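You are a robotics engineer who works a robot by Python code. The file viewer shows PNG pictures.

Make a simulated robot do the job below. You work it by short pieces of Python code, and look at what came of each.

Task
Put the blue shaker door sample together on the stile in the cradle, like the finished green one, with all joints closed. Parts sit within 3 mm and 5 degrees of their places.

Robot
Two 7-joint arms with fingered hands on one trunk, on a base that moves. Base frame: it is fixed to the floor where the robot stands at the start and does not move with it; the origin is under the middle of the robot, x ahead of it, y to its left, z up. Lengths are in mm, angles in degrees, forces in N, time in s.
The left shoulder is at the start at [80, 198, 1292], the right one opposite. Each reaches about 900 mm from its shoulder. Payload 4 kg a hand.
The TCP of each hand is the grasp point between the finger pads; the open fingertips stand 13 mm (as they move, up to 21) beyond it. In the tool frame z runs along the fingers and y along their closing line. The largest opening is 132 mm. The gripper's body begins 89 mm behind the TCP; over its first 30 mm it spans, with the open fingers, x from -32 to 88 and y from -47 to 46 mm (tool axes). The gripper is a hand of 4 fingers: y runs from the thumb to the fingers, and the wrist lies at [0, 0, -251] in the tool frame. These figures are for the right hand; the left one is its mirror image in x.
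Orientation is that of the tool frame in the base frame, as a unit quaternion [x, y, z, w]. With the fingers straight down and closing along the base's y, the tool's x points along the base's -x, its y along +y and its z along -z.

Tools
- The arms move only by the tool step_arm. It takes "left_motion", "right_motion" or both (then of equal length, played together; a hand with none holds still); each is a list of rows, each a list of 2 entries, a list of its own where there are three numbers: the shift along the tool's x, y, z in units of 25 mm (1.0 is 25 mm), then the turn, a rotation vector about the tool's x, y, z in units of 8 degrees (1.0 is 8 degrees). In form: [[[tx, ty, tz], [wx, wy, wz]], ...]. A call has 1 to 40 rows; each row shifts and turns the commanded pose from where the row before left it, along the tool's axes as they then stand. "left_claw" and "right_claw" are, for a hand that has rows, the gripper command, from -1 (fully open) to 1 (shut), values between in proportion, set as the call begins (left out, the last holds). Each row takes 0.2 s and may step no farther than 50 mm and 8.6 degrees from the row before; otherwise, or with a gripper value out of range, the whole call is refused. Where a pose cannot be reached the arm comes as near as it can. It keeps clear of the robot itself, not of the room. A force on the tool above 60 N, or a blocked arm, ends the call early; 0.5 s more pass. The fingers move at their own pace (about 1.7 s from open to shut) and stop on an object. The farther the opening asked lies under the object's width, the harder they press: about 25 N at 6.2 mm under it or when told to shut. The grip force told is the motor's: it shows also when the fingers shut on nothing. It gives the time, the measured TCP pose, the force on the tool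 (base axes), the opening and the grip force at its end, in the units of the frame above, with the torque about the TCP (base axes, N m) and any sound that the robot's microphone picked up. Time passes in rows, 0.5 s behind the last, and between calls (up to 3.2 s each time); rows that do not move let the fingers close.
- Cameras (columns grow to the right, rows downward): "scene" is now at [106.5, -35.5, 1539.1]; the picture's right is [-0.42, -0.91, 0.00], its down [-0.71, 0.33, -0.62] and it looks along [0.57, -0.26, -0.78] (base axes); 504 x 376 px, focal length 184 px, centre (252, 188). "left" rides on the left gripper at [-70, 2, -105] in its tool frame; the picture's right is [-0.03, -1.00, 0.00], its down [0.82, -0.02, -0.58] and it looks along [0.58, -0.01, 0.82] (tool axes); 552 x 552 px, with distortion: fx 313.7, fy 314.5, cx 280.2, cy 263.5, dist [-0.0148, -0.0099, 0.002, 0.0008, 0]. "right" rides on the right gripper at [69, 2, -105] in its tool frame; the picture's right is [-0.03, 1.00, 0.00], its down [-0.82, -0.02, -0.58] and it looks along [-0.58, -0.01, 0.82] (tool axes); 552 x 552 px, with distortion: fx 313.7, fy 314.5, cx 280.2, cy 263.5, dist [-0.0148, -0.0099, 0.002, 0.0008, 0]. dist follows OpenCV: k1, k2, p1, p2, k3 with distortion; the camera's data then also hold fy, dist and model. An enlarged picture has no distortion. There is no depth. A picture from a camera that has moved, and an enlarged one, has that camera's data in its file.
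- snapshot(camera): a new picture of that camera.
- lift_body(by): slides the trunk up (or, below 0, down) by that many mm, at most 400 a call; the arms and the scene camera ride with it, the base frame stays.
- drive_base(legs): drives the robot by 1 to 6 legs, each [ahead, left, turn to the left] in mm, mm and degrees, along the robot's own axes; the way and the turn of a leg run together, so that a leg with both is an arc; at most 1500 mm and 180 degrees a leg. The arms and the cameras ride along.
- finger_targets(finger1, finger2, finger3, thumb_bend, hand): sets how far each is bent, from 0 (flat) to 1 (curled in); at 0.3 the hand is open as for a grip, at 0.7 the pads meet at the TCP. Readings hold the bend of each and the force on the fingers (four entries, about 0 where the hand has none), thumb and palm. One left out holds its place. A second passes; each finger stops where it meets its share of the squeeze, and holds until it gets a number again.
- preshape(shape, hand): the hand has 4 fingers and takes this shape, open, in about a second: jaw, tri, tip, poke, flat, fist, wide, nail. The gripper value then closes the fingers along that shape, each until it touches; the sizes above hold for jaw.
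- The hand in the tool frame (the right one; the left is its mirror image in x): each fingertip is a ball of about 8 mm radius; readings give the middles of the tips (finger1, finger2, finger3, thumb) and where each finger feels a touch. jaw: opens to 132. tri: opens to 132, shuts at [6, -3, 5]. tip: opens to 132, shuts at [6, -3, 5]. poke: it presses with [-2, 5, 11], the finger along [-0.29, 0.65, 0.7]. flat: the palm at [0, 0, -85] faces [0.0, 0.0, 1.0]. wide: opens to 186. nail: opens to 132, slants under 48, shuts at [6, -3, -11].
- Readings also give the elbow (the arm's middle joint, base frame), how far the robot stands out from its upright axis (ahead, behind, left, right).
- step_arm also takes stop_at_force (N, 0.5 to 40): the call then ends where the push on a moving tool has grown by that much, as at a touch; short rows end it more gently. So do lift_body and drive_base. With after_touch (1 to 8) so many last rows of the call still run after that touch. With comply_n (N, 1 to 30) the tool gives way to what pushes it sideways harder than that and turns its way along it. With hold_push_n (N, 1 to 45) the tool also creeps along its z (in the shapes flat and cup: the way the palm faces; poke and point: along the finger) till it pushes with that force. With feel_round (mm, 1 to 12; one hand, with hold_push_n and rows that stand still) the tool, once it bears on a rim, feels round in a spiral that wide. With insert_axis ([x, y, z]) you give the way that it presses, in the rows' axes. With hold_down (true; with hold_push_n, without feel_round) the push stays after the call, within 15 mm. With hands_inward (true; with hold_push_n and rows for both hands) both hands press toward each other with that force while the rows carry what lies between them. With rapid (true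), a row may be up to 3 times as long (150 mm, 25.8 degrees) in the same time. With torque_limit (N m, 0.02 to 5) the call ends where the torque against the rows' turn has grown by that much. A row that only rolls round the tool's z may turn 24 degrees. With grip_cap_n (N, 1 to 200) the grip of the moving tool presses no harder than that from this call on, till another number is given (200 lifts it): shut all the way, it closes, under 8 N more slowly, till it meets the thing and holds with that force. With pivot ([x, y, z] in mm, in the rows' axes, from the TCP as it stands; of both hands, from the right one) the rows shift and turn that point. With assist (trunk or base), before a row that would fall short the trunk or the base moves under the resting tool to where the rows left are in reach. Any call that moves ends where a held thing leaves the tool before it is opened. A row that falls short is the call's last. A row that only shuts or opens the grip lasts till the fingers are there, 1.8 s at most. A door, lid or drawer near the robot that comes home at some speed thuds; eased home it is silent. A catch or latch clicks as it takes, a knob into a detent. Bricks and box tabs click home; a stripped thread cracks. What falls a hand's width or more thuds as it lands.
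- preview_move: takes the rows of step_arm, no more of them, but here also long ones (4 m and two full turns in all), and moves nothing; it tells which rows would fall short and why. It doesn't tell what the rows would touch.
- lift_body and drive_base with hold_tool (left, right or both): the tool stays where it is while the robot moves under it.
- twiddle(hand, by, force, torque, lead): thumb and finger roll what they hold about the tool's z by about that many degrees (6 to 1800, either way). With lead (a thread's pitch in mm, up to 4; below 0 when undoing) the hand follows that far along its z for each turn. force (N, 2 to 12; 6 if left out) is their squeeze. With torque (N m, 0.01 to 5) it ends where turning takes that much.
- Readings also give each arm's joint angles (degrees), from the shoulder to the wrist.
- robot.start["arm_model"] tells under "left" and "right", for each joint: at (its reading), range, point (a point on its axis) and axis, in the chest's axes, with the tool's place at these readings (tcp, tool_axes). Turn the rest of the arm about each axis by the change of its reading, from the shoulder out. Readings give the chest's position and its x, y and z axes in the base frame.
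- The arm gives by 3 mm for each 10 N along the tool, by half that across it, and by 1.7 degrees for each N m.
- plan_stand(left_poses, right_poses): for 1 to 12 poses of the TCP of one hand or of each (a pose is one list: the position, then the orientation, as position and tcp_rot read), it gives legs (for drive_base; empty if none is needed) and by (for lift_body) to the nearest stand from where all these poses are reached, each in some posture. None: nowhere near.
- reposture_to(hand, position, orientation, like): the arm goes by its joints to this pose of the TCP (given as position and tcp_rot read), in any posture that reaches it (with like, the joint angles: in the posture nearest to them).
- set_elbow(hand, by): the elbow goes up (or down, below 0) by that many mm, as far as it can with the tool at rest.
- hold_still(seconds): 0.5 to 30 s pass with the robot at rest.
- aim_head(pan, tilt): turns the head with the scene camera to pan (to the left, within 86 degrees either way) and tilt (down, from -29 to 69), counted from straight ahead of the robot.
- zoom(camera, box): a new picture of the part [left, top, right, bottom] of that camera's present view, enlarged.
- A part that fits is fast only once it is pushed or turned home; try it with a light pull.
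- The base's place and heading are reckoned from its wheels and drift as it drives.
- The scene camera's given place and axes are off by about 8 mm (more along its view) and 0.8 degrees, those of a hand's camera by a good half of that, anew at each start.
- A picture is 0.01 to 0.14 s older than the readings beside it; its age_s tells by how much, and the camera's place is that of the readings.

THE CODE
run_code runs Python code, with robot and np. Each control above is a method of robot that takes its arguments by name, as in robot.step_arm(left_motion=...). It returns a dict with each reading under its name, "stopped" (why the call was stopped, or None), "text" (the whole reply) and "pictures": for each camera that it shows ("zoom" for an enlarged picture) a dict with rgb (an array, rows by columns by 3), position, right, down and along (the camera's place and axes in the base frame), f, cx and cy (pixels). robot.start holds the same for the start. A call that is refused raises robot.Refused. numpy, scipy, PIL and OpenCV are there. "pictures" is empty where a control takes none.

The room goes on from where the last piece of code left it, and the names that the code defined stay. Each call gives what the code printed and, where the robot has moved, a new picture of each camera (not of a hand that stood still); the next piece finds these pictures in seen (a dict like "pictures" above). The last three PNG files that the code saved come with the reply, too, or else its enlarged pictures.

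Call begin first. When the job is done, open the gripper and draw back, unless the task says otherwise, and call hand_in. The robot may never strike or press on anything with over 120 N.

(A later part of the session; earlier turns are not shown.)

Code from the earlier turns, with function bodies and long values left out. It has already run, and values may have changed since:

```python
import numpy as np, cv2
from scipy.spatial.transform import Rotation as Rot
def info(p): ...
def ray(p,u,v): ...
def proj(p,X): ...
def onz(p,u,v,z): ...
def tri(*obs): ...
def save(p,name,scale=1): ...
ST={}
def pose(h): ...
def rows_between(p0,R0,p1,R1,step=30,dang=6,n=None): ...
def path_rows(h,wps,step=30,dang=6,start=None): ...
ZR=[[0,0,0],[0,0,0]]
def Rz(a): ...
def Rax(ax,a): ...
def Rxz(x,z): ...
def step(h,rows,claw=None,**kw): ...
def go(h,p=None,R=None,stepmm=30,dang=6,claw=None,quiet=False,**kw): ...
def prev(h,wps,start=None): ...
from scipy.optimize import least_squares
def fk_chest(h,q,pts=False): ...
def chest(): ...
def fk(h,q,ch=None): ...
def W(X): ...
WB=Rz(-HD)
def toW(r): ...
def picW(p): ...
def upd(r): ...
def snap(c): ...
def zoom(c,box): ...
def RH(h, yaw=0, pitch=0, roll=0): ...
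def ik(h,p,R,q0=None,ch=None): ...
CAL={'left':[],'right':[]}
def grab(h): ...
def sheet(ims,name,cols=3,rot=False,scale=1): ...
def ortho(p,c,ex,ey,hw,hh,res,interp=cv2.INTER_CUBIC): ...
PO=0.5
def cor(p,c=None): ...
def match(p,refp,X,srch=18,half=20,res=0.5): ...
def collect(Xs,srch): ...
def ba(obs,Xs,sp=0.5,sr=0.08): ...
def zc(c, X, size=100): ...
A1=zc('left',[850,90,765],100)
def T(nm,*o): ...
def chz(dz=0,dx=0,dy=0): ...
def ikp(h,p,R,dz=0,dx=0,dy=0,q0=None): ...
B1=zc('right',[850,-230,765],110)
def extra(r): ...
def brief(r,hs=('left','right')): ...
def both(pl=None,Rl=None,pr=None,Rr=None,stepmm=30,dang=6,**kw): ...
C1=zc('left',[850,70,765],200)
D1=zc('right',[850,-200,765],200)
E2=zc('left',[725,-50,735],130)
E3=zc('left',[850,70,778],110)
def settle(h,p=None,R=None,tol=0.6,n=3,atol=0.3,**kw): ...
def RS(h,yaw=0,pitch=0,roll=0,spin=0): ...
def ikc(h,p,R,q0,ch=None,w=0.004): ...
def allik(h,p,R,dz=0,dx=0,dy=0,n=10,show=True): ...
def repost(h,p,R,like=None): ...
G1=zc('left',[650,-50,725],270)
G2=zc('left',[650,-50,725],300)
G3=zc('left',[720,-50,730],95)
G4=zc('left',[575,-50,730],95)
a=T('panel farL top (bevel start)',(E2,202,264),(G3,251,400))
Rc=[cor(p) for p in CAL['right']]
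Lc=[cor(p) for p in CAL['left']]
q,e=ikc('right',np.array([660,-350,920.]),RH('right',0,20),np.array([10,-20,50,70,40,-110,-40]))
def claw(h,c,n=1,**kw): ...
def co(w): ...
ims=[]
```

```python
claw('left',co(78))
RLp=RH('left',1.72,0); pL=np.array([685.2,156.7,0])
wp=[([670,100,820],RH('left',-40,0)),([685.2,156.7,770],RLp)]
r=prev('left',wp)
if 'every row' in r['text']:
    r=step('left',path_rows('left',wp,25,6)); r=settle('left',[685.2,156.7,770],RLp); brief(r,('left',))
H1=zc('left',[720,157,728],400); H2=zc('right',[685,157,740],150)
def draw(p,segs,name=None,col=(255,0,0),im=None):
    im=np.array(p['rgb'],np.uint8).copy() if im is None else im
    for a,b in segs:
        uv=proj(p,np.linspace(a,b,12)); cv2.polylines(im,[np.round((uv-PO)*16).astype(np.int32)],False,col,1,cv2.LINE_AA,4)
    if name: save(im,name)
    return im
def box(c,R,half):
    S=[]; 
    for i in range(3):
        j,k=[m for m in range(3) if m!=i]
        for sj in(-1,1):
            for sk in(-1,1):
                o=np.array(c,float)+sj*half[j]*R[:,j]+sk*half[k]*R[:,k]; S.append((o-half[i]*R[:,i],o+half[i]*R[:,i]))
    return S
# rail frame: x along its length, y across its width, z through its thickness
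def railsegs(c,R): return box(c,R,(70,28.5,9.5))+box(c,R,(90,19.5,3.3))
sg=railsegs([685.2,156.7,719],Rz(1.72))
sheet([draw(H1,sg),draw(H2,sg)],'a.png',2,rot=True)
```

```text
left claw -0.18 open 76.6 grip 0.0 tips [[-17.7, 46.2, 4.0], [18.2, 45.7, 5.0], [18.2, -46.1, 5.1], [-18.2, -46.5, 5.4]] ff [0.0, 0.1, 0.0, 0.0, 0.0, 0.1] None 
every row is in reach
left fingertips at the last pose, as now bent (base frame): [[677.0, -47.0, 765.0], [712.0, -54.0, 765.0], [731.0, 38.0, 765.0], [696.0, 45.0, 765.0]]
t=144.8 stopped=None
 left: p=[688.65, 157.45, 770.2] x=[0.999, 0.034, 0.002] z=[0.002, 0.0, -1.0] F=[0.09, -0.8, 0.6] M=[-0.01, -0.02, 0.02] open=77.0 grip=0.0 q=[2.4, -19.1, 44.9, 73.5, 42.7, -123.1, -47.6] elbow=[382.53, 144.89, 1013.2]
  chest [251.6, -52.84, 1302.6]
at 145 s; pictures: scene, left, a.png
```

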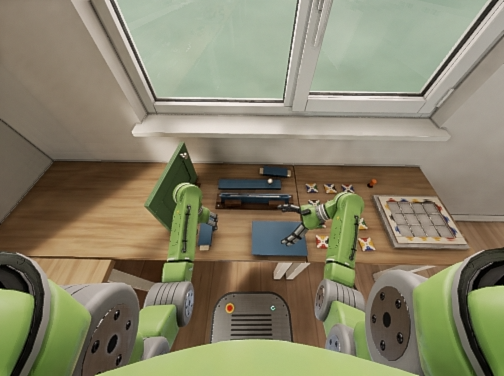

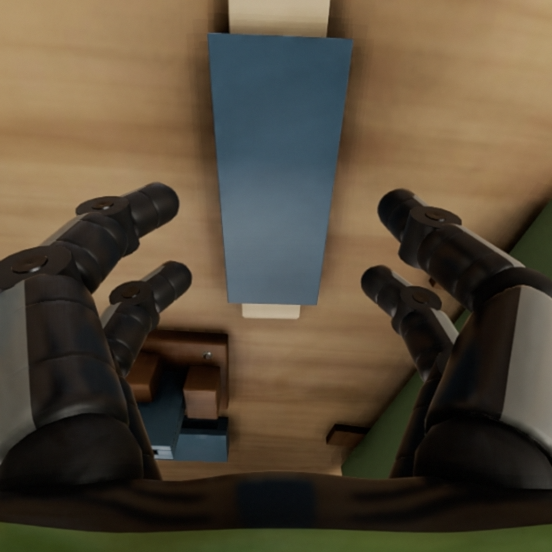

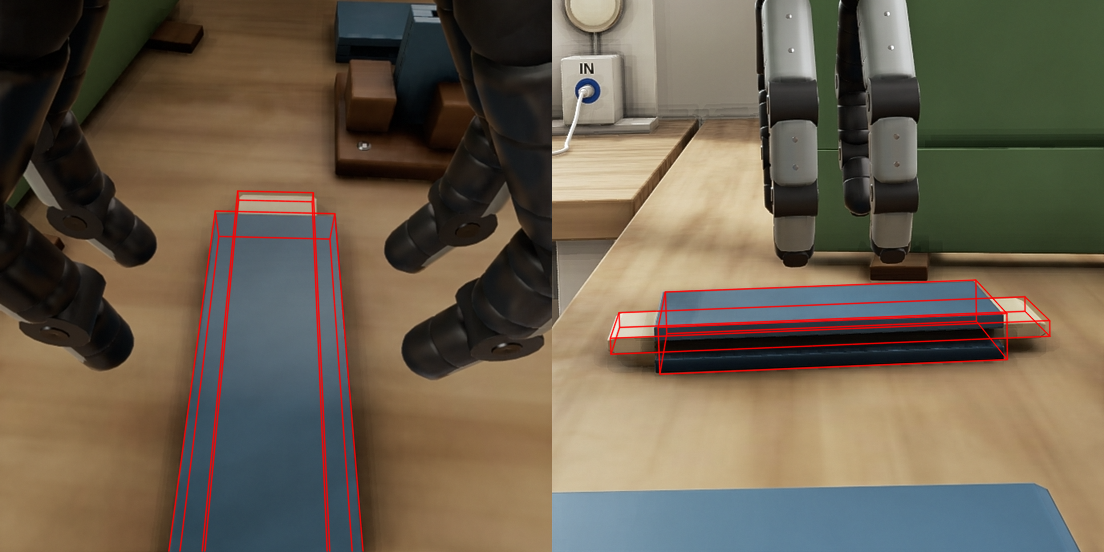

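```python
def dmove(h,d,n=1,rv=None,pad=1,quiet=False,**kw):
    p,R=pose(h); R1=R if rv is None else Rot.from_rotvec(np.radians(rv)).as_matrix()@R
    r=step(h,rows_between(p,R,p+np.array(d,float),R1,n=n)+[ZR]*pad,**kw)
    if not quiet: print('d',np.round(d,2),'->',r[h+'_position'],'F',r[h+'_force'],'M',r[h+'_moment'],r['stopped'],extra(r))
    return r
for i in range(3): r=upd(robot.hold_still(seconds=0.5)); print(r['left_position'],r['left_joint angles'])
for d in([0,0,0],[-1,0,0],[-1,0,0],[-1,0,0],[0,0,0],[0,-1,0],[0,1,0],[0,0,-2],[0,0,2],[0,0,0]):
    dmove('left',d); r=upd(robot.hold_still(seconds=1)); print('     ',r['left_position'],r['left_joint angles'])
```

```text
[688.43, 157.5, 770.2] [2.4, -19.2, 44.9, 73.6, 42.7, -123.1, -47.6]
[688.43, 157.5, 770.2] [2.4, -19.2, 44.9, 73.6, 42.7, -123.1, -47.6]
[688.43, 157.5, 770.2] [2.4, -19.2, 44.9, 73.6, 42.7, -123.1, -47.6]
d [0 0 0] -> [688.53, 157.52, 770.2] F [1.09, 0.16, -0.2] M [0.0, 0.0, -0.02] None 
      [688.53, 157.52, 770.2] [2.4, -19.2, 44.9, 73.6, 42.7, -123.1, -47.6]
d [-1  0  0] -> [688.43, 157.5, 770.2] F [-0.24, 0.56, 0.6] M [0.02, -0.01, 0.01] None 
      [688.43, 157.5, 770.2] [2.4, -19.2, 44.9, 73.6, 42.7, -123.1, -47.6]
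d [-1  0  0] -> [686.42, 157.33, 769.9] F [0.0, 0.0, 0.5] M [0.0, -0.06, 0.03] None 
      [686.42, 157.33, 769.9] [2.4, -19.5, 45.0, 73.9, 42.7, -123.1, -47.6]
d [-1  0  0] -> [686.42, 157.33, 769.9] F [-0.52, 0.9, 1.0] M [0.04, -0.04, -0.02] None 
      [686.42, 157.33, 769.9] [2.4, -19.5, 45.0, 73.9, 42.7, -123.1, -47.6]
d [0 0 0] -> [686.42, 157.33, 769.9] F [1.75, 0.41, -0.6] M [0.03, 0.02, -0.02] None 
      [686.42, 157.33, 769.9] [2.4, -19.5, 45.0, 73.9, 42.7, -123.1, -47.6]
d [ 0 -1  0] -> [687.12, 157.39, 770.7] F [1.0, 0.13, -0.6] M [-0.0, -0.04, -0.03] None 
      [687.12, 157.39, 770.7] [2.2, -19.6, 45.0, 73.9, 42.7, -123.0, -47.5]
d [0 1 0] -> [686.0, 157.34, 768.6] F [-0.19, -0.05, 1.1] M [-0.0, 0.01, 0.02] None 
      [686.12, 157.26, 768.6] [2.3, -19.7, 45.1, 74.0, 42.7, -123.1, -47.5]
d [ 0  0 -2] -> [685.61, 158.58, 768.7] F [0.53, -0.08, 1.2] M [-0.02, -0.0, -0.03] None 
      [685.63, 158.48, 768.7] [2.3, -19.6, 44.8, 73.9, 42.5, -122.7, -47.7]
d [0 0 2] -> [685.12, 156.72, 768.5] F [0.7, -0.35, 0.6] M [-0.01, -0.01, -0.01] None 
      [685.12, 156.72, 768.5] [2.3, -19.8, 45.1, 74.0, 42.7, -123.1, -47.5]
d [0 0 0] -> [685.03, 156.69, 768.5] F [-0.18, 0.78, 0.8] M [-0.01, -0.01, -0.01] None 
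      [685.12, 156.72, 768.5] [2.3, -19.8, 45.1, 74.0, 42.7, -123.1, -47.5]
at 162 s; pictures: scene, left
```

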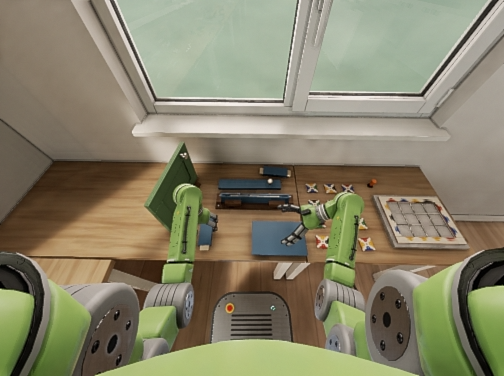

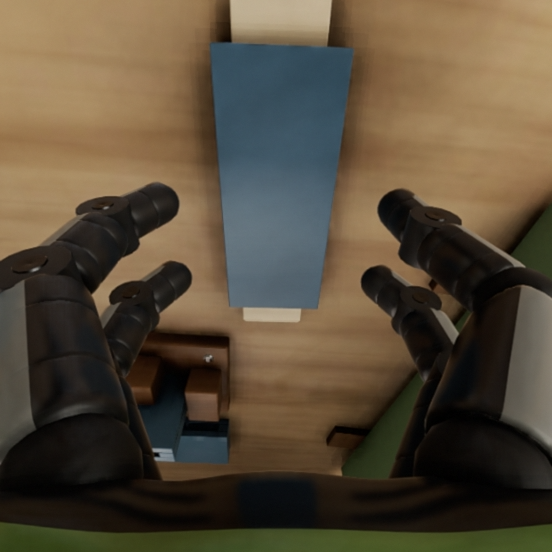

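```python
r=dmove('left',[0,0,-33],n=4)
r=dmove('left',[0,0,-14],n=14,stop_at_force=4)
r=upd(robot.hold_still(seconds=0.5)); brief(r,('left',)); print(r['left_finger forces'],r['left_fingertips'])
H2=zc('right',[685,157,730],130)
```

```text
d [  0   0 -33] -> [686.66, 159.34, 737.0] F [-0.05, -0.22, -0.8] M [0.01, -0.01, 0.0] None 
d [  0   0 -14] -> [684.69, 156.82, 725.1] F [-0.61, -0.04, 0.0] M [0.03, 0.01, 0.0] stopped in row 15 (left hand): the force on the tool changed by as much as was asked; the commanded pose now lies on the row's line, as far along as the tool got 
t=167.9 stopped=None
 left: p=[684.79, 156.84, 725.2] x=[0.999, 0.034, 0.002] z=[0.002, 0.0, -1.0] F=[-0.3, -0.89, 0.2] M=[0.01, 0.0, -0.02] open=77.1 grip=0.2 q=[2.3, -16.6, 38.4, 70.8, 37.0, -112.9, -53.2] elbow=[377.74, 147.76, 1000.6]
  chest [251.51, -52.86, 1302.6] 
[0.0, 0.0, 0.1, 0.0, 0.0, 0.0] [[-17.7, 46.2, 4.0], [17.8, 46.9, 5.1], [17.7, -46.7, 4.8], [-18.2, -46.5, 5.4]]
at 168 s; pictures: scene, left, 252_zoom.png
```

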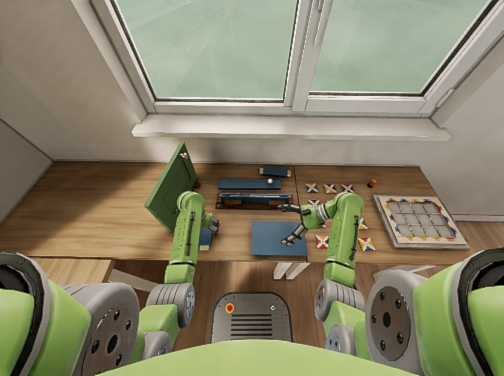

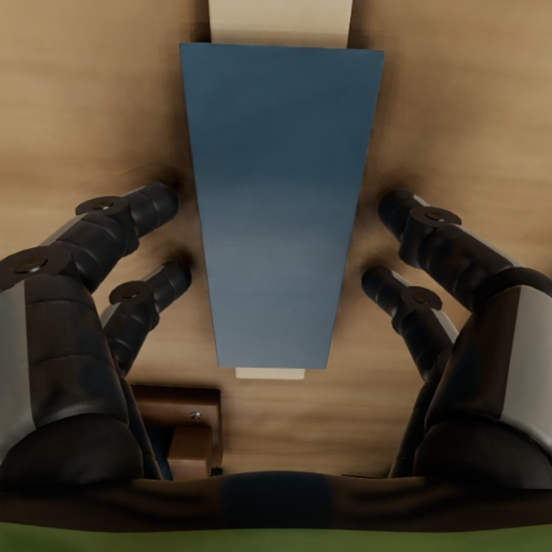

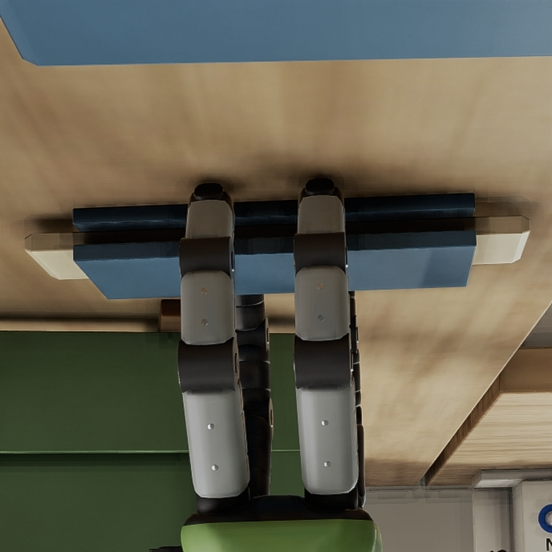

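```python
r=claw('left',1.0); r=upd(robot.hold_still(seconds=0.5)); brief(r,('left',)); print(r['text'])
H2=zc('right',[685,157,730],130)
```

```text
left claw 1.0 open 50.1 grip 25.2 tips [[-17.7, 33.3, 4.6], [17.8, 33.2, 5.3], [18.5, -32.0, 4.6], [-18.1, -32.0, 4.5]] ff [25.4, 26.6, 21.5, 0.0, 23.1, 0.1] None 
t=170.5 stopped=None
 left: p=[686.2, 157.38, 724.8] x=[0.999, 0.034, 0.002] z=[0.002, 0.0, -1.0] F=[-0.85, -0.3, 0.2] M=[-0.01, -0.01, 0.03] open=50.1 grip=24.8 q=[2.3, -16.5, 38.3, 70.6, 37.0, -112.9, -53.2] elbow=[375.39, 145.97, 1001.4]
  chest [251.48, -52.76, 1302.6] 
t: 170.5
left_position: [704.0, -4.7, 724.8]
left_tcp_rot: [0.995, -0.099, 0.001, 0.0]
left_force: [-0.9, -0.1, 0.2]
left_mean force: [0.2, 0.19, 0.12]
left_moment: [-0.01, -0.01, 0.03]
left_opening: 50.1
left_grasp_force: 24.8
left_shape: jaw
left_bend: [0.55, 0.55, 0.56, 0.55]
left_finger forces: [25.4, 26.6, 21.5, 0.1, 23.1, 0.0]
left_fingertips: [[-17.7, 33.3, 4.6], [17.8, 33.2, 5.3], [18.5, -32.0, 4.6], [-18.1, -32.0, 4.5]]
left_touch: [[-18.0, 30.0, 4.7], [17.8, 30.2, 5.1], [18.4, -27.3, 4.8], [-18.0, -28.2, 4.1]]
left_joint angles: [2.3, -16.5, 38.3, 70.6, 37.0, -112.9, -53.2]
left_elbow: [398.9, 55.7, 1001.4]
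right_position: [599.4, -336.5, 839.4]
right_tcp_rot: [-0.562, 0.712, 0.263, 0.33]
right_force: [-0.6, 0.1, 0.1]
right_mean force: [0.04, -0.04, 0.12]
right_moment: [-0.03, -0.01, 0.01]
right_opening: 132.1
right_grasp_force: 0.0
right_shape: jaw
right_bend: [0.3, 0.3, 0.3, 0.3]
right_finger forces: [0.1, 0.1, 0.0, 0.0, 0.1, 0.0]
right_fingertips: [[18.3, 74.4, 4.5], [-17.8, 74.5, 5.2], [-18.0, -74.1, 5.6], [18.7, -73.9, 5.0]]
right_joint angles: [21.3, -18.3, 42.6, 72.0, 105.9, -143.4, -132.8]
right_elbow: [301.7, -348.3, 1002.5]
trunk travel left (down, up): [-712.0, 128.0]
robot x, y, heading: [226.5, -109.2, -13.1]
stands out: [495.0, 275.0, 280.0, 383.0]
chest position: [232.6, -109.2, 1302.6]
chest axes: [[0.9725, -0.2331, -0.0016], [0.2331, 0.9725, 0.0001], [0.0015, -0.0005, 1.0]]
head pan, tilt: [-0.1, 54.9]
at 170 s; pictures: scene, left, 257_zoom.png
```

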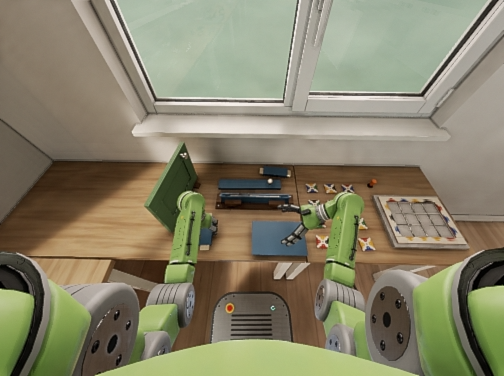

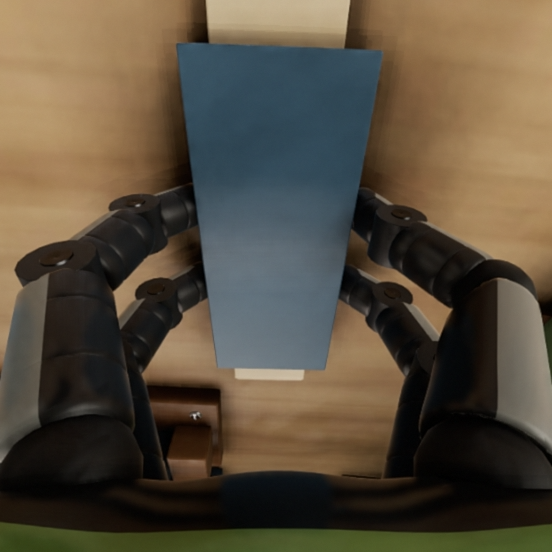

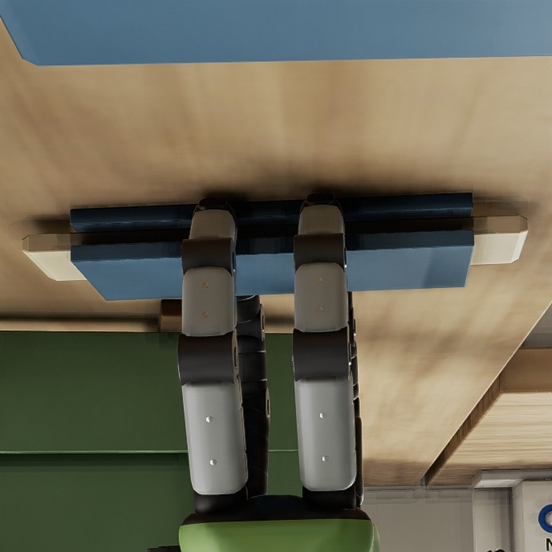

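```python
r=dmove('left',[0,0,30],n=4); r=dmove('left',[0,-10,90],n=4); print(r['left_opening'],r['left_grasp_force'])
YAW=-1.65
wp=[([740,110,880],RH('left',0,45)),([800,70,905],RH('left',YAW,90)),([841,66.5,905],RH('left',YAW,90)),([841,66.5,849],RH('left',YAW,90))]
r=prev('left',wp)
```

```text
d [ 0  0 30] -> [685.95, 157.12, 756.5] F [-0.31, 0.03, -0.8] M [-0.02, -0.03, 0.01] None 
d [  0 -10  90] -> [686.68, 147.94, 845.5] F [0.14, -0.17, -1.2] M [-0.0, 0.01, 0.0] None 
50.0 25.5
every row is in reach
left fingertips at the last pose, as now bent (base frame): [[829.0, -162.0, 831.0], [829.0, -163.0, 867.0], [846.0, -99.0, 867.0], [846.0, -99.0, 831.0]]
at 173 s; pictures: scene, left
```

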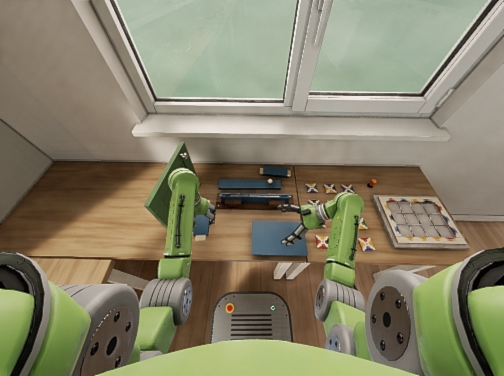

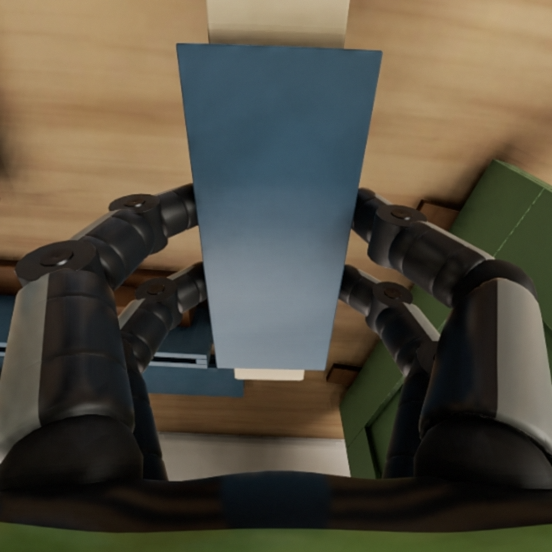

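```python
r=step('left',path_rows('left',wp[:3],20,4)); brief(r,('left',))
wr=[([760,-200,860],RH('right',88,45)),([840,-150,840],RH('right',88.35,42))]
r=prev('right',wr)
if 'every row' in r['text']: r=step('right',path_rows('right',wr,20,4)); brief(r,('right',))
r=upd(robot.hold_still(seconds=0.5)); brief(r)
I1=zc('right',[846,66,800],100); I2=cor(snap('left'))
```

```text
t=179.0 stopped=None
 left: p=[840.56, 66.86, 904.2] x=[-0.003, 0.001, 1.0] z=[1.0, -0.03, 0.003] F=[0.07, 0.12, -1.1] M=[0.02, 0.0, 0.03] open=49.7 grip=24.8 q=[-14.9, -8.6, -6.2, 100.0, -106.2, -16.5, 25.1] elbow=[299.32, 153.06, 964.6]
  chest [251.43, -52.98, 1302.6] 
every row is in reach
right fingertips at the last pose, as now bent (base frame): [[709.0, -330.0, 824.0], [716.0, -304.0, 848.0], [859.0, -342.0, 848.0], [852.0, -368.0, 824.0]]
t=181.6 stopped=None
 right: p=[840.33, -149.49, 840.5] x=[-0.019, -0.741, -0.671] z=[0.018, 0.671, -0.741] F=[-0.46, -0.21, -0.3] M=[-0.02, 0.01, -0.02] open=132.1 grip=0.0 q=[7.5, 20.9, 23.1, 48.6, 82.1, -118.2, -143.0] elbow=[528.73, -278.43, 1052.4]
  chest [252.28, -52.67, 1302.7] 
t=182.1 stopped=None
 left: p=[840.61, 67.08, 903.9] x=[-0.003, 0.003, 1.0] z=[1.0, -0.029, 0.003] F=[-0.22, 0.05, -0.8] M=[-0.03, -0.01, -0.01] open=49.7 grip=25.0 q=[-15.0, -8.8, -6.1, 100.1, -106.0, -16.6, 25.0] elbow=[295.17, 155.37, 964.5]
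 right: p=[840.42, -149.88, 840.8] x=[-0.018, -0.741, -0.671] z=[0.021, 0.671, -0.741] F=[0.33, -0.95, 0.2] M=[0.02, 0.0, -0.02] open=132.1 grip=0.2 q=[7.5, 20.8, 23.2, 48.8, 82.0, -118.1, -143.0] elbow=[530.2, -279.42, 1050.2]
  chest [251.99, -52.74, 1302.7]
at 182 s; pictures: scene, right, left, 268_zoom.png
```

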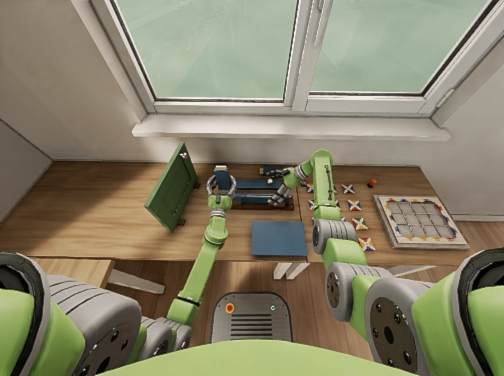

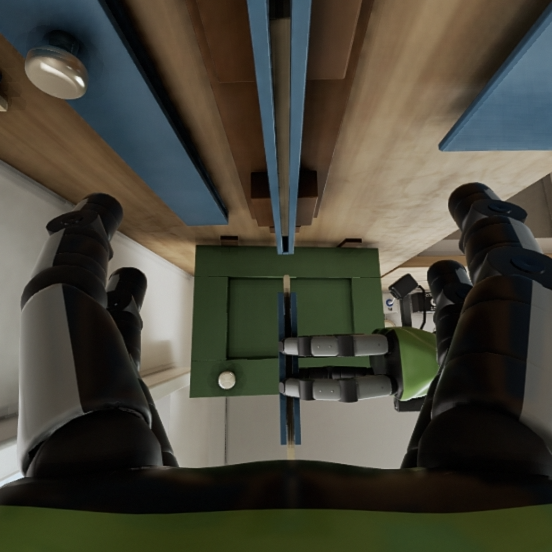

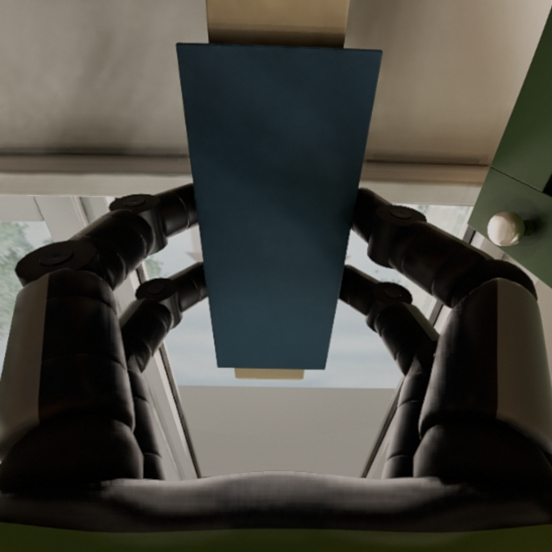

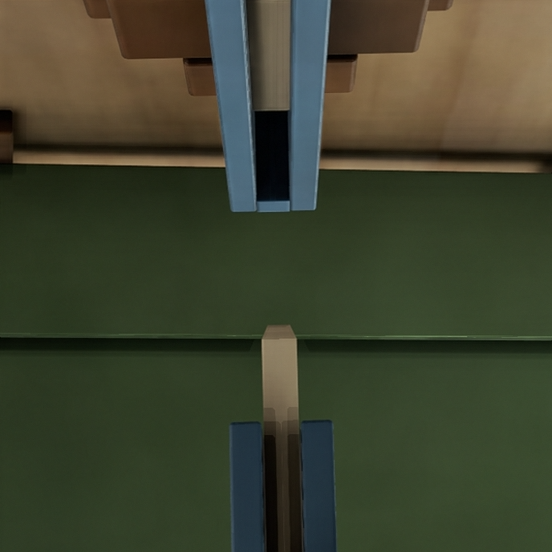

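```python
from scipy.ndimage import map_coordinates, gaussian_filter
def edgepts(p,a,b,rad=4,n=25,thr=4,f0=0.06,f1=0.94):
    im=p.get('_g')
    if im is None: im=gaussian_filter(np.array(p['rgb'],float),(0.7,0.7,0)); p['_g']=im
    X=np.array(a)+np.linspace(f0,f1,n)[:,None]*(np.array(b)-np.array(a)); uv=proj(p,X); uv2=proj(p,X+(np.array(b)-np.array(a))*1e-3)
    t=uv2-uv; t/=np.linalg.norm(t,axis=1)[:,None]; nr=np.stack([-t[:,1],t[:,0]],1); s=np.arange(-rad,rad+.01,.25); out=[]
    for k in range(n):
        pts=uv[k]+s[:,None]*nr[k]
        if pts.min()<2 or pts[:,0].max()>im.shape[1]-2 or pts[:,1].max()>im.shape[0]-2: continue
        v=np.stack([map_coordinates(im[...,c],[pts[:,1]-PO,pts[:,0]-PO],order=1) for c in range(3)],1)
        g=np.linalg.norm(v[4:]-v[:-4],axis=1); i=g.argmax()
        if g[i]<thr or i in(0,len(g)-1): continue
        lo,hi=max(0,i-4),min(len(g),i+5); w=np.maximum(g[lo:hi]-0.6*g[i],0); si=(s[2:-2][lo:hi]*w).sum()/w.sum()
        out.append((np.linspace(f0,f1,n)[k],uv[k]+si*nr[k],nr[k]))
    return out
def fitedges(model,x0,rads=(6,3,2),prior=None,n=25,show=True):
    # model(x) -> list of (picture,a,b)
    x=np.array(x0,float)
    for rad in rads:
        E=[edgepts(p,a,b,rad,n) for p,a,b in model(x)]
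        def f(x):
            o=[]
            for (p,a,b),e in zip(model(x),E):
                if not e: continue
                fr=np.array([k[0] for k in e]); uv=proj(p,np.array(a)+fr[:,None]*(np.array(b)-np.array(a)))
                o.append(((uv-np.array([k[1] for k in e]))*np.array([k[2] for k in e])).sum(1))
            if prior is not None: o.append((x-np.array(x0))/np.array(prior)*0.5)
            return np.concatenate(o)
        s=least_squares(f,x,loss='cauchy',f_scale=0.5); x=s.x
    if show: print('fit',x,'med res px %.2f'%np.median(np.abs(s.fun)),'n',[len(e) for e in E])
    return x
def RV(v): return Rot.from_rotvec(np.radians(v)).as_matrix()
def rect(c,R,hx,hy,z):
    P=[np.array(c)+R@np.array([a*hx,b*hy,z]) for a,b in[(-1,-1),(1,-1),(1,1),(-1,1)]]
    return [(P[i],P[(i+1)%4]) for i in range(4)]
def camtool(h,pic):
    # the picture with its pose in the tool frame (from the nominal mount + calibration)
    q=dict(pic); M=MOUNT[h]; q['position']=M[0]; q['right'],q['down'],q['along']=M[1].T; return q
MOUNT={}
for h in('left','right'):
    ps=[];Rs=[]
    for p in CAL[h]:
        c=cor(p); t,R=p['tcp']; ps.append(R.T@(c['position']-t)); Rs.append(R.T@np.array([c['right'],c['down'],c['along']]).T)
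    MOUNT[h]=(np.mean(ps,0),Rot.from_matrix(Rs).mean().as_matrix()); print(h,MOUNT[h][0],np.std(ps,0))
I2t=camtool('left',I2)
m=lambda x:[(I2t,a,b) for a,b in rect(x[:3],RV(x[3:6]),70,x[6]/2,-9.5)]
xr=fitedges(m,[0,0,5.5,0,0,0,57],prior=[5,5,5,5,5,5,1])
draw(I2t,railsegs(xr[:3],RV(xr[3:6])),'a.png');
```

```text
left [ -70.62    1.69 -107.9 ] [0.7  0.95 0.89]
right [  73.02   -0.1  -110.34] [1.03 0.93 0.69]
fit [-0.56  1.75  4.59  0.2  -0.15  0.21 56.54] med res px 0.07 n [24, 25, 25, 20]
at 182 s; pictures: a.png
```

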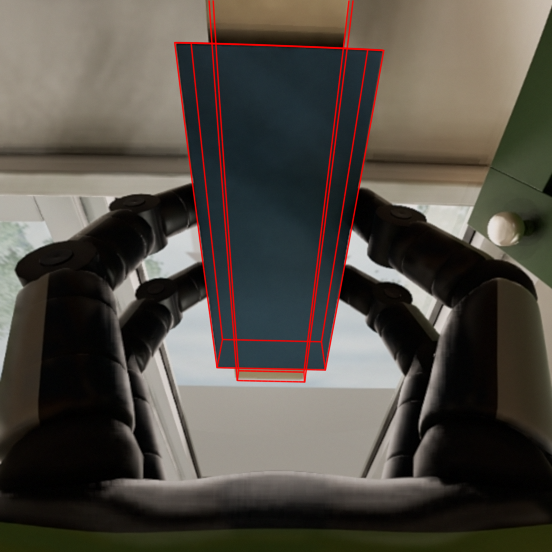

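```python
def tcpcam(h,pic=None):
    c=cor(snap(h)) if pic is None else pic
    Rc=np.array([c['right'],c['down'],c['along']]).T; R=Rot.from_matrix(Rc@MOUNT[h][1].T).as_matrix(); return c['position']-R@MOUNT[h][0],R
# stile frame S: origin top centre, x normal (away from robot), y along (left), z up
def stile_edges(x,ya,yb):
    c=x[:3]; R=Rz(x[3]); th,gw,L,fl=x[4:8]; P=lambda a,b:c+R@np.array([a,b,0])
    E=[(P(s*th/2,ya),P(s*th/2,yb)) for s in(-1,1)]
    ya2=max(ya,-L/2+fl); yb2=min(yb,L/2-fl)
    E+=[(P(s*gw/2,ya2),P(s*gw/2,yb2)) for s in(-1,1)]
    s=1 if yb>160 else -1
    E+=[(P(-th/2,s*L/2),P(th/2,s*L/2)),(P(-gw/2,s*(L/2-fl)),P(gw/2,s*(L/2-fl)))]
    return E
def m(x):
    o=[]
    for p,ya,yb in[(A1,115,170),(C1,100,170),(E3,110,170),(B1,-170,-120),(D1,-170,-90)]: o+=[(p,a,b) for a,b in stile_edges(x,ya,yb)]
    return o
xs=fitedges(m,[842.5,-75,779,-1.65,19,7.3,340,9.3],rads=(6,4,3))
SC=xs[:3].copy(); SR=Rz(xs[3])
def toS(X): return SR.T@(np.array(X)-SC)
def fromS(X): return SC+SR@np.array(X,float)
def inhand(h,x,pic=None):
    p,R=tcpcam(h,pic); return p+R@x[:3], R@RV(x[3:6])
c,R=inhand('left',xr); print('rail centre S',toS(c),'tip',toS(c-90*R[:,0])); print((SR.T@R).round(4))
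def stilesegs():
    return box(fromS([0,0,-28.5]),SR,(9.5,170,28.5))+rect(SC,SR,3.65,160.7,0)
draw(I1,railsegs(c,R)+stilesegs(),'a.png');
```

```text
fit [842.43 -74.73 779.38  -1.67  18.62   7.65 339.49   8.9 ] med res px 0.43 n [25, 25, 25, 25, 20, 25, 25, 17, 24, 19, 20, 9, 25, 0, 15, 25, 18, 25, 0, 25, 25, 17, 23, 25, 25, 1, 22, 25, 0, 25]
rail centre S [ -3.61 139.79 121.59] tip [ -3.65 139.97  31.59]
[[ 0.  0.  1.]
 [-0. -1.  0.]
 [ 1. -0. -0.]]
at 182 s; pictures: a.png
```

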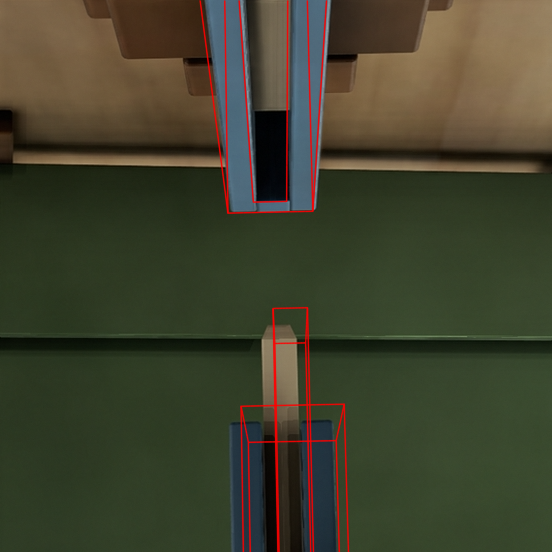

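```python
def rawrel(p):
    t,R=p['tcp']; M=np.array([p['right'],p['down'],p['along']]).T
    return R.T@(p['position']-t), np.degrees(Rot.from_matrix(R.T@M).as_rotvec())
for h in('left','right'):
    for p in CAL[h][:11]+[grab(h)]:
        f=fk(h,p['q'])[0]
        print(h,*rawrel(p),p['tcp'][0])
print(tcpcam('left')[0],pose('left')[0],fk('left',ST['left_joint angles'])[0])
print(tcpcam('right')[0],pose('right')[0],fk('right',ST['right_joint angles'])[0])
```

```text
left [ -70.42    1.03 -103.3 ] [-27.28  28.05 -88.33] [ 659.06   97.43 1002.4 ]
left [ -70.97    3.01 -103.7 ] [-27.41  28.15 -88.4 ] [659.52  61.57 921.9 ]
left [ -71.25    2.22 -104.78] [-27.28  28.1  -88.22] [ 691.41 -120.27  896.9 ]
left [ -70.22    3.35 -102.55] [-27.35  28.07 -88.15] [ 691.93 -261.13  891.4 ]
left [ -69.36    2.62 -104.53] [-27.28  28.25 -88.12] [ 699.95 -278.55  879.8 ]
left [ -70.6     0.82 -104.29] [-27.4   27.89 -88.26] [ 649.09 -301.15  888.5 ]
left [ -69.33    1.15 -105.21] [-27.35  28.   -88.22] [ 658.97 -279.91  880.1 ]
left [ -69.65    3.52 -105.02] [-27.24  28.15 -88.25] [ 680.05 -198.27  880.6 ]
left [ -68.86    1.47 -104.79] [-27.39  27.89 -88.35] [ 639.67 -332.15  878.7 ]
left [ -70.19    2.3  -104.34] [-27.37  28.   -88.25] [683.75 -59.6  902.3 ]
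left [ -70.24    1.11 -102.62] [-27.47  28.12 -88.31] [699.6   59.85 900.8 ]
left [ -72.38    2.26 -106.44] [-27.27  28.09 -88.28] [840.44  66.94 904.  ]
right [  70.35   -0.03 -105.41] [-27.47 -28.    88.18] [ 651.51 -350.93 1005.4 ]
right [  69.75   -0.4  -105.61] [-27.44 -28.11  88.19] [ 699.5  -329.21  920.1 ]
right [  70.85    1.86 -105.59] [-27.37 -28.1   88.21] [ 720.79 -220.19  899.1 ]
right [  68.16   -0.57 -105.6 ] [-27.39 -27.95  88.17] [ 739.12 -249.05  881.1 ]
right [  69.17    1.69 -103.82] [-27.26 -28.14  88.19] [ 718.57 -332.1   871.6 ]
right [  69.6     2.34 -105.4 ] [-27.4  -27.96  88.35] [ 740.2  -280.13  879.5 ]
right [  69.88    2.46 -104.78] [-27.4  -28.06  88.24] [ 699.68 -249.12  880.  ]
right [  69.24    1.05 -104.73] [-27.32 -28.07  88.26] [ 699.09 -300.12  870.4 ]
right [  69.44    0.9  -105.59] [-27.38 -27.97  88.19] [ 719.77 -521.92  876.9 ]
right [  69.61    0.91 -104.16] [-27.44 -28.14  88.2 ] [ 720.3  -558.47  882.2 ]
right [  70.8     1.13 -106.14] [-27.53 -27.94  88.29] [ 740.85 -620.2   878.9 ]
right [  71.06    2.43 -106.88] [-27.35 -28.07  88.34] [ 840.23 -149.93  841.  ]
[838.16  66.85 901.75] [840.44  66.94 904.  ] [839.42  67.33 905.56]
[ 838.89 -152.09  841.55] [ 840.23 -149.93  841.  ] [ 839.13 -149.57  842.06]
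at 183 s; pictures: scene, left
```

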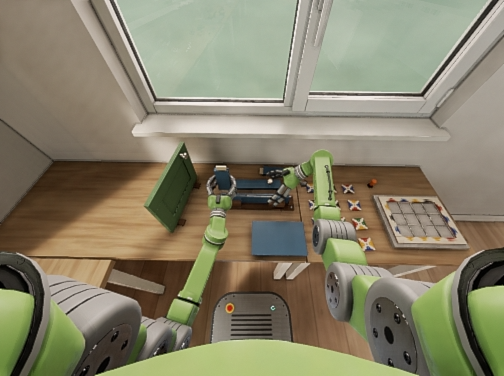

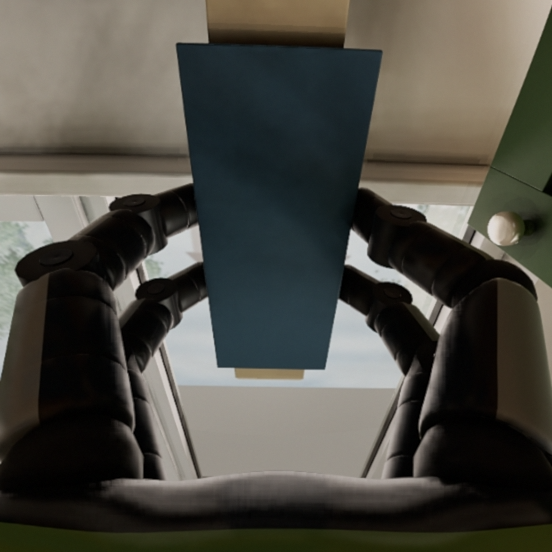

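```python
def shiftcam(p,d,rv=(0,0,0)):
    q=dict(p); q['position']=p['position']+np.array(d); Q=RV(rv)
    for k in('right','down','along'): q[k]=Q@p[k]
    return q
def prep(p):
    if '_g' not in p: p['_g']=gaussian_filter(np.array(p['rgb'],float),(0.7,0.7,0))
    return p
def stile_top_edges(ya,yb,end=None):
    P=lambda a,b:fromS([a,b,0])
    E=[(P(s*9.35,ya),P(s*9.35,yb)) for s in(-1,1)]+[(P(s*3.8,max(ya,-160)),P(s*3.8,min(yb,160))) for s in(-1,1)]
    if end: E+=[(P(-9,end*169.8),P(9,end*169.8)),(P(-3.6,end*160.9),P(3.6,end*160.9))]
    return E
def loc_on_stile(p,ya,yb,end,rads=(8,4,2)):
    prep(p); E=stile_top_edges(ya,yb,end)
    x=fitedges(lambda x:[(shiftcam(p,x[:3],x[3:]),a,b) for a,b in E],np.zeros(6),rads,prior=[1,1,1,.07,.07,.07])
    return shiftcam(p,x[:3],x[3:])
r=dmove('left',[0,-1.5,-24],n=4); r=upd(robot.hold_still(seconds=0.5))
I1=zc('right',[846,50,800],95); I3=zc('right',[846,50,850],230)
I1c=loc_on_stile(I1,60,168,1); I3c=loc_on_stile(I3,20,168,1)
p,R=pose('left'); c=p+R@xr[:3]; Rr=R@RV(xr[3:6]); print(toS(c),toS(c-90*Rr[:,0]))
sheet([draw(I1c,railsegs(c,Rr)+stile_top_edges(60,168,1)),draw(I3c,railsegs(c,Rr)+stile_top_edges(20,168,1))],'a.png',2,rot=True,scale=1.5)
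```

```text
d [  0.   -1.5 -24. ] -> [840.82, 64.05, 880.5] F [-0.28, 0.76, -0.9] M [0.01, -0.01, -0.03] None 
fit [ 0.78  4.68 -0.98 -0.    0.   -0.01] med res px 0.18 n [25, 25, 15, 20, 17, 25]
fit [ 0.79  3.68 -0.66 -0.01  0.   -0.04] med res px 0.18 n [25, 25, 16, 25, 16, 25]
[ -1.06 136.92 100.77] [ -1.03 137.16  10.77]
at 185 s; pictures: scene, left, a.png
```

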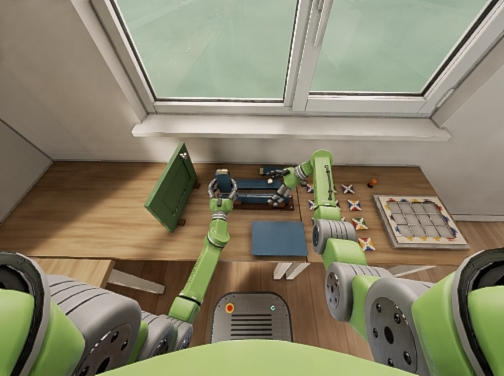

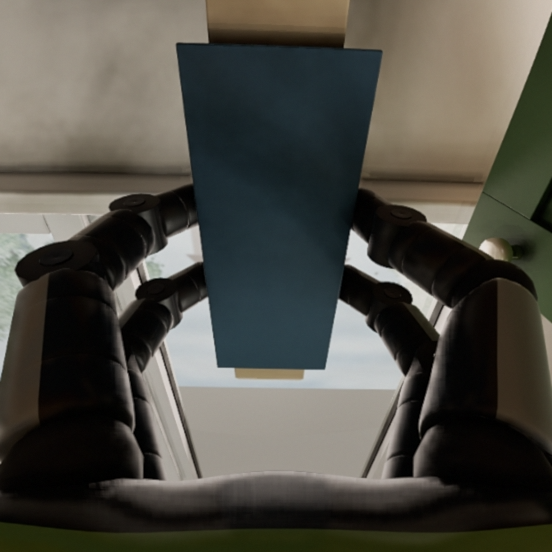

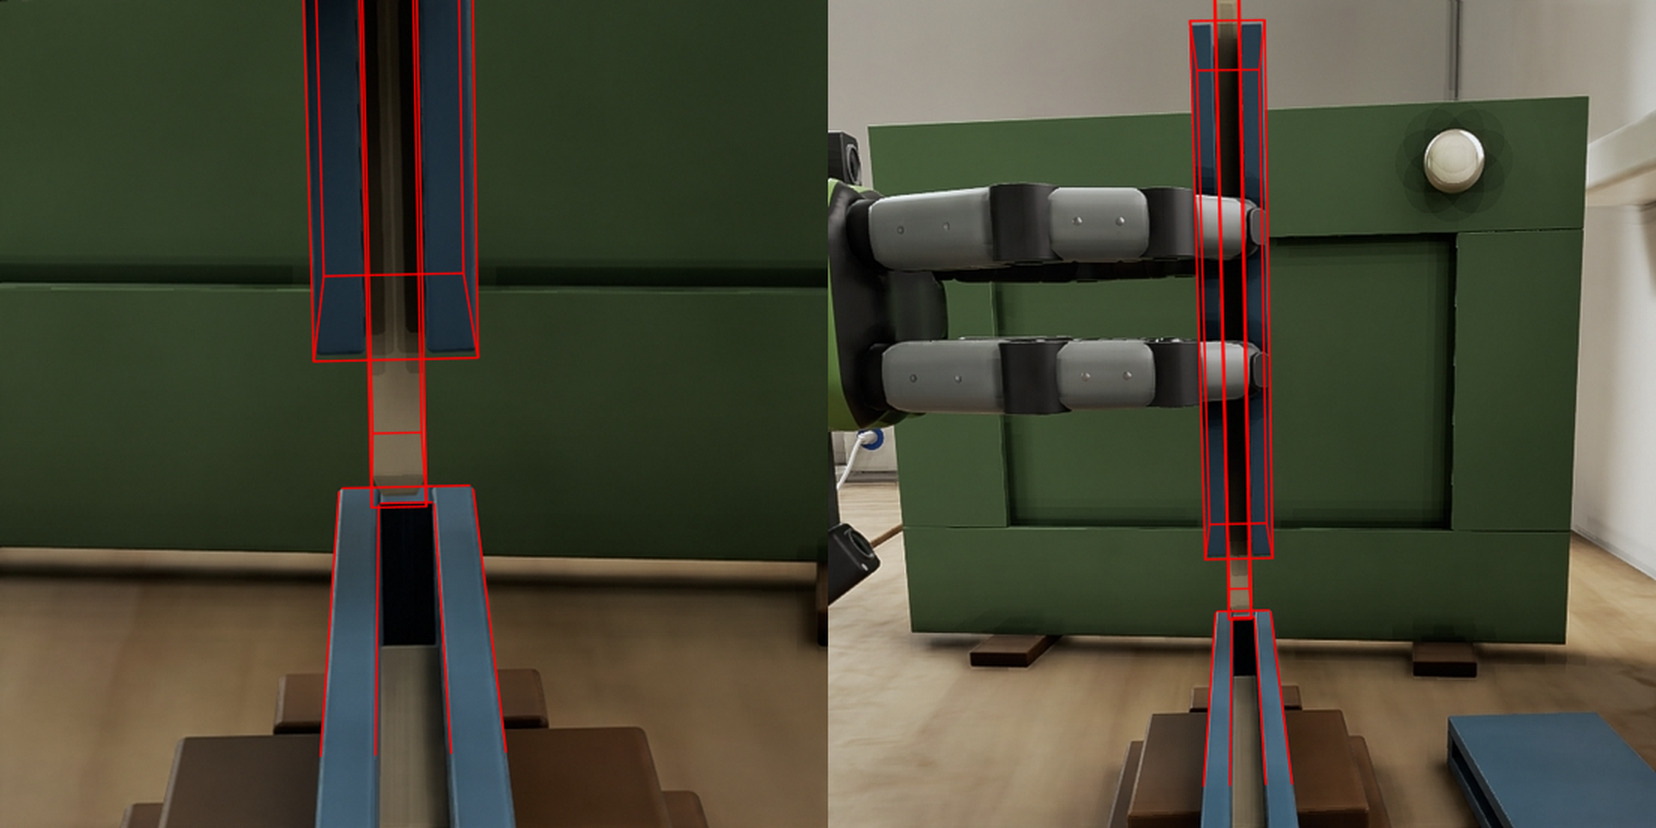

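```python
def smove(h,d,**kw): return dmove(h,SR@np.array(d,float),**kw)
def railS(h,x):
    p,R=pose(h); c=p+R@x[:3]; Rr=R@RV(x[3:6]); return c,Rr
def mf(r,h): return (SR.T@WB@np.array(r.get(h+'_mean force',[np.nan]*3))).round(2)
r=smove('left',[1.1,1.0,-6],n=3)
r=smove('left',[0,0,-11],n=8,stop_at_force=5)
r=upd(robot.hold_still(seconds=1)); c,Rr=railS('left',xr); print(toS(c-90*Rr[:,0]),mf(r,'left'),r['left_moment'])
I1=zc('right',[846,50,790],95)
```

```text
d [ 1.13  0.97 -6.  ] -> [840.77, 64.24, 874.8] F [0.4, -0.83, -0.2] M [0.01, 0.01, 0.0] None 
d [  0.   0. -11.] -> [841.81, 65.51, 862.1] F [-0.3, 0.85, -0.4] M [-0.0, 0.02, -0.04] None 
[ -0.04 138.44  -7.63] [-0.23  0.   -1.1 ] [0.01, 0.02, -0.03]
at 189 s; pictures: scene, left, 290_zoom.png
```

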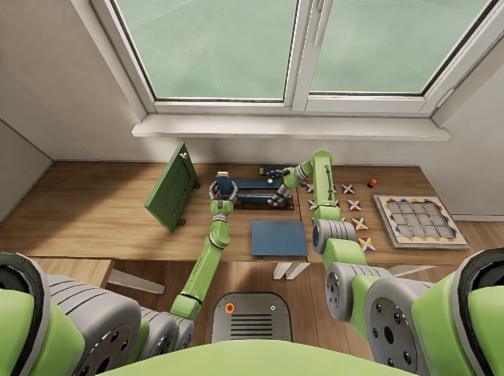

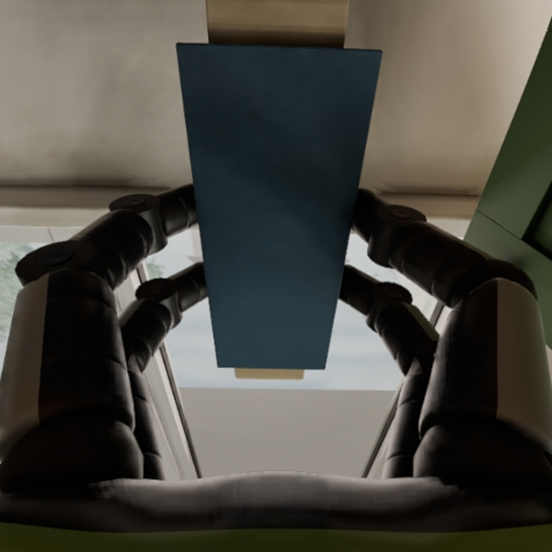

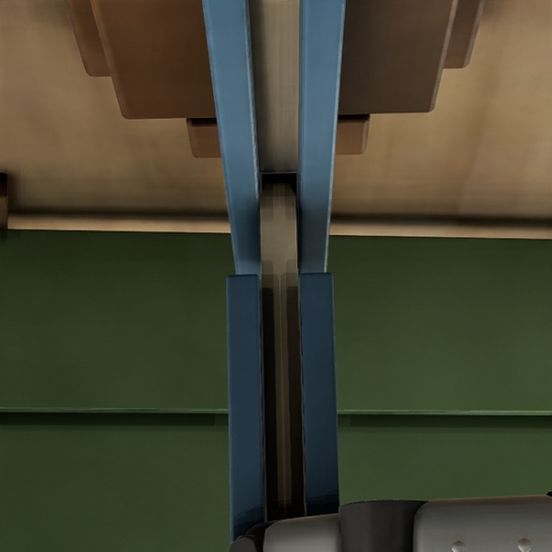

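```python
def rep(h,x,sec=0.6):
    r=upd(robot.hold_still(seconds=sec)); c,Rr=railS(h,x); print('   centre S',toS(c),'F(S)',mf(r,h),'M',r[h+'_moment'],'open',r[h+'_opening']); return r
r=smove('left',[0,6,0],n=12,stop_at_force=2.5); rep('left',xr)
r=smove('left',[0,0,-16],n=16,stop_at_force=10); rep('left',xr)
I1=zc('right',[846,50,790],95)
```

```text
d [0.17 6.   0.  ] -> [841.74, 69.71, 863.2] F [0.01, -2.67, -0.6] M [-0.19, 0.02, -0.02] None 
   centre S [ -0.33 142.7   83.38] F(S) [ 0.12 -2.71 -0.74] M [-0.22, 0.0, -0.01] open 49.7
d [  0.   0. -16.] -> [842.21, 70.34, 849.4] F [-1.37, -2.89, 1.2] M [-0.17, 0.06, -0.02] None 
   centre S [  0.25 143.26  69.48] F(S) [-0.92 -3.19  1.85] M [-0.19, 0.07, -0.06] open 49.8
at 196 s; pictures: scene, left, 297_zoom.png
```

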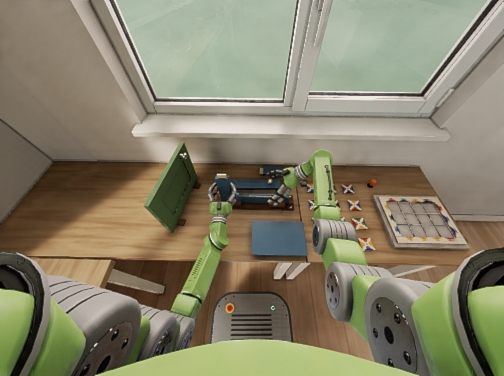

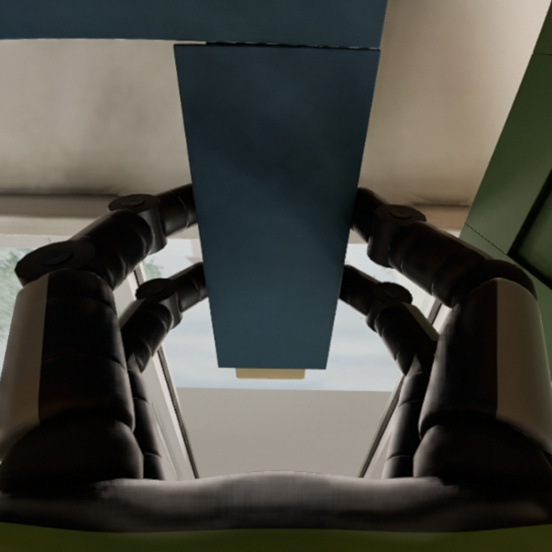

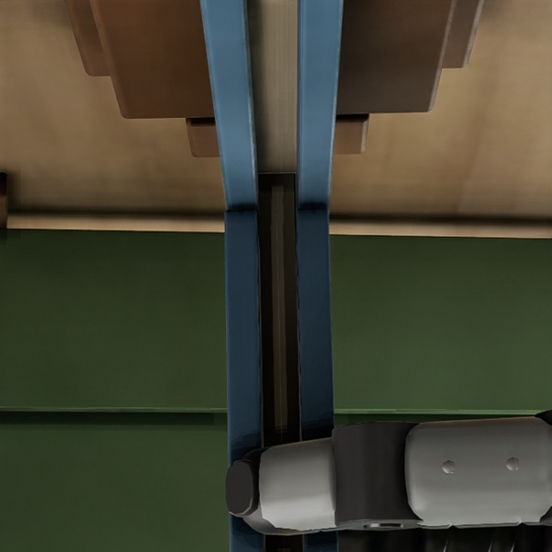

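```python
r=smove('left',[-0.3,-2.0,0],n=2); rep('left',xr)
r=smove('left',[0,0,-7],n=14,stop_at_force=18); rep('left',xr)
J1=zoom('left',[150,0,420,135])
```

```text
d [-0.36 -1.99  0.  ] -> [842.16, 68.78, 848.6] F [-0.58, -1.88, 1.9] M [-0.0, 0.1, -0.03] None 
   centre S [  0.08 141.56  68.57] F(S) [-1.03 -1.56  2.93] M [-0.01, 0.08, -0.03] open 49.9
d [ 0.  0. -7.] -> [842.12, 69.39, 848.9] F [-1.8, 1.11, 14.0] M [-0.09, 0.11, 0.0] None 
   centre S [  0.09 142.29  69.01] F(S) [-1.69  0.68 13.93] M [-0.1, 0.11, -0.06] open 50.0
at 202 s; pictures: scene, left, 303_zoom.png
```

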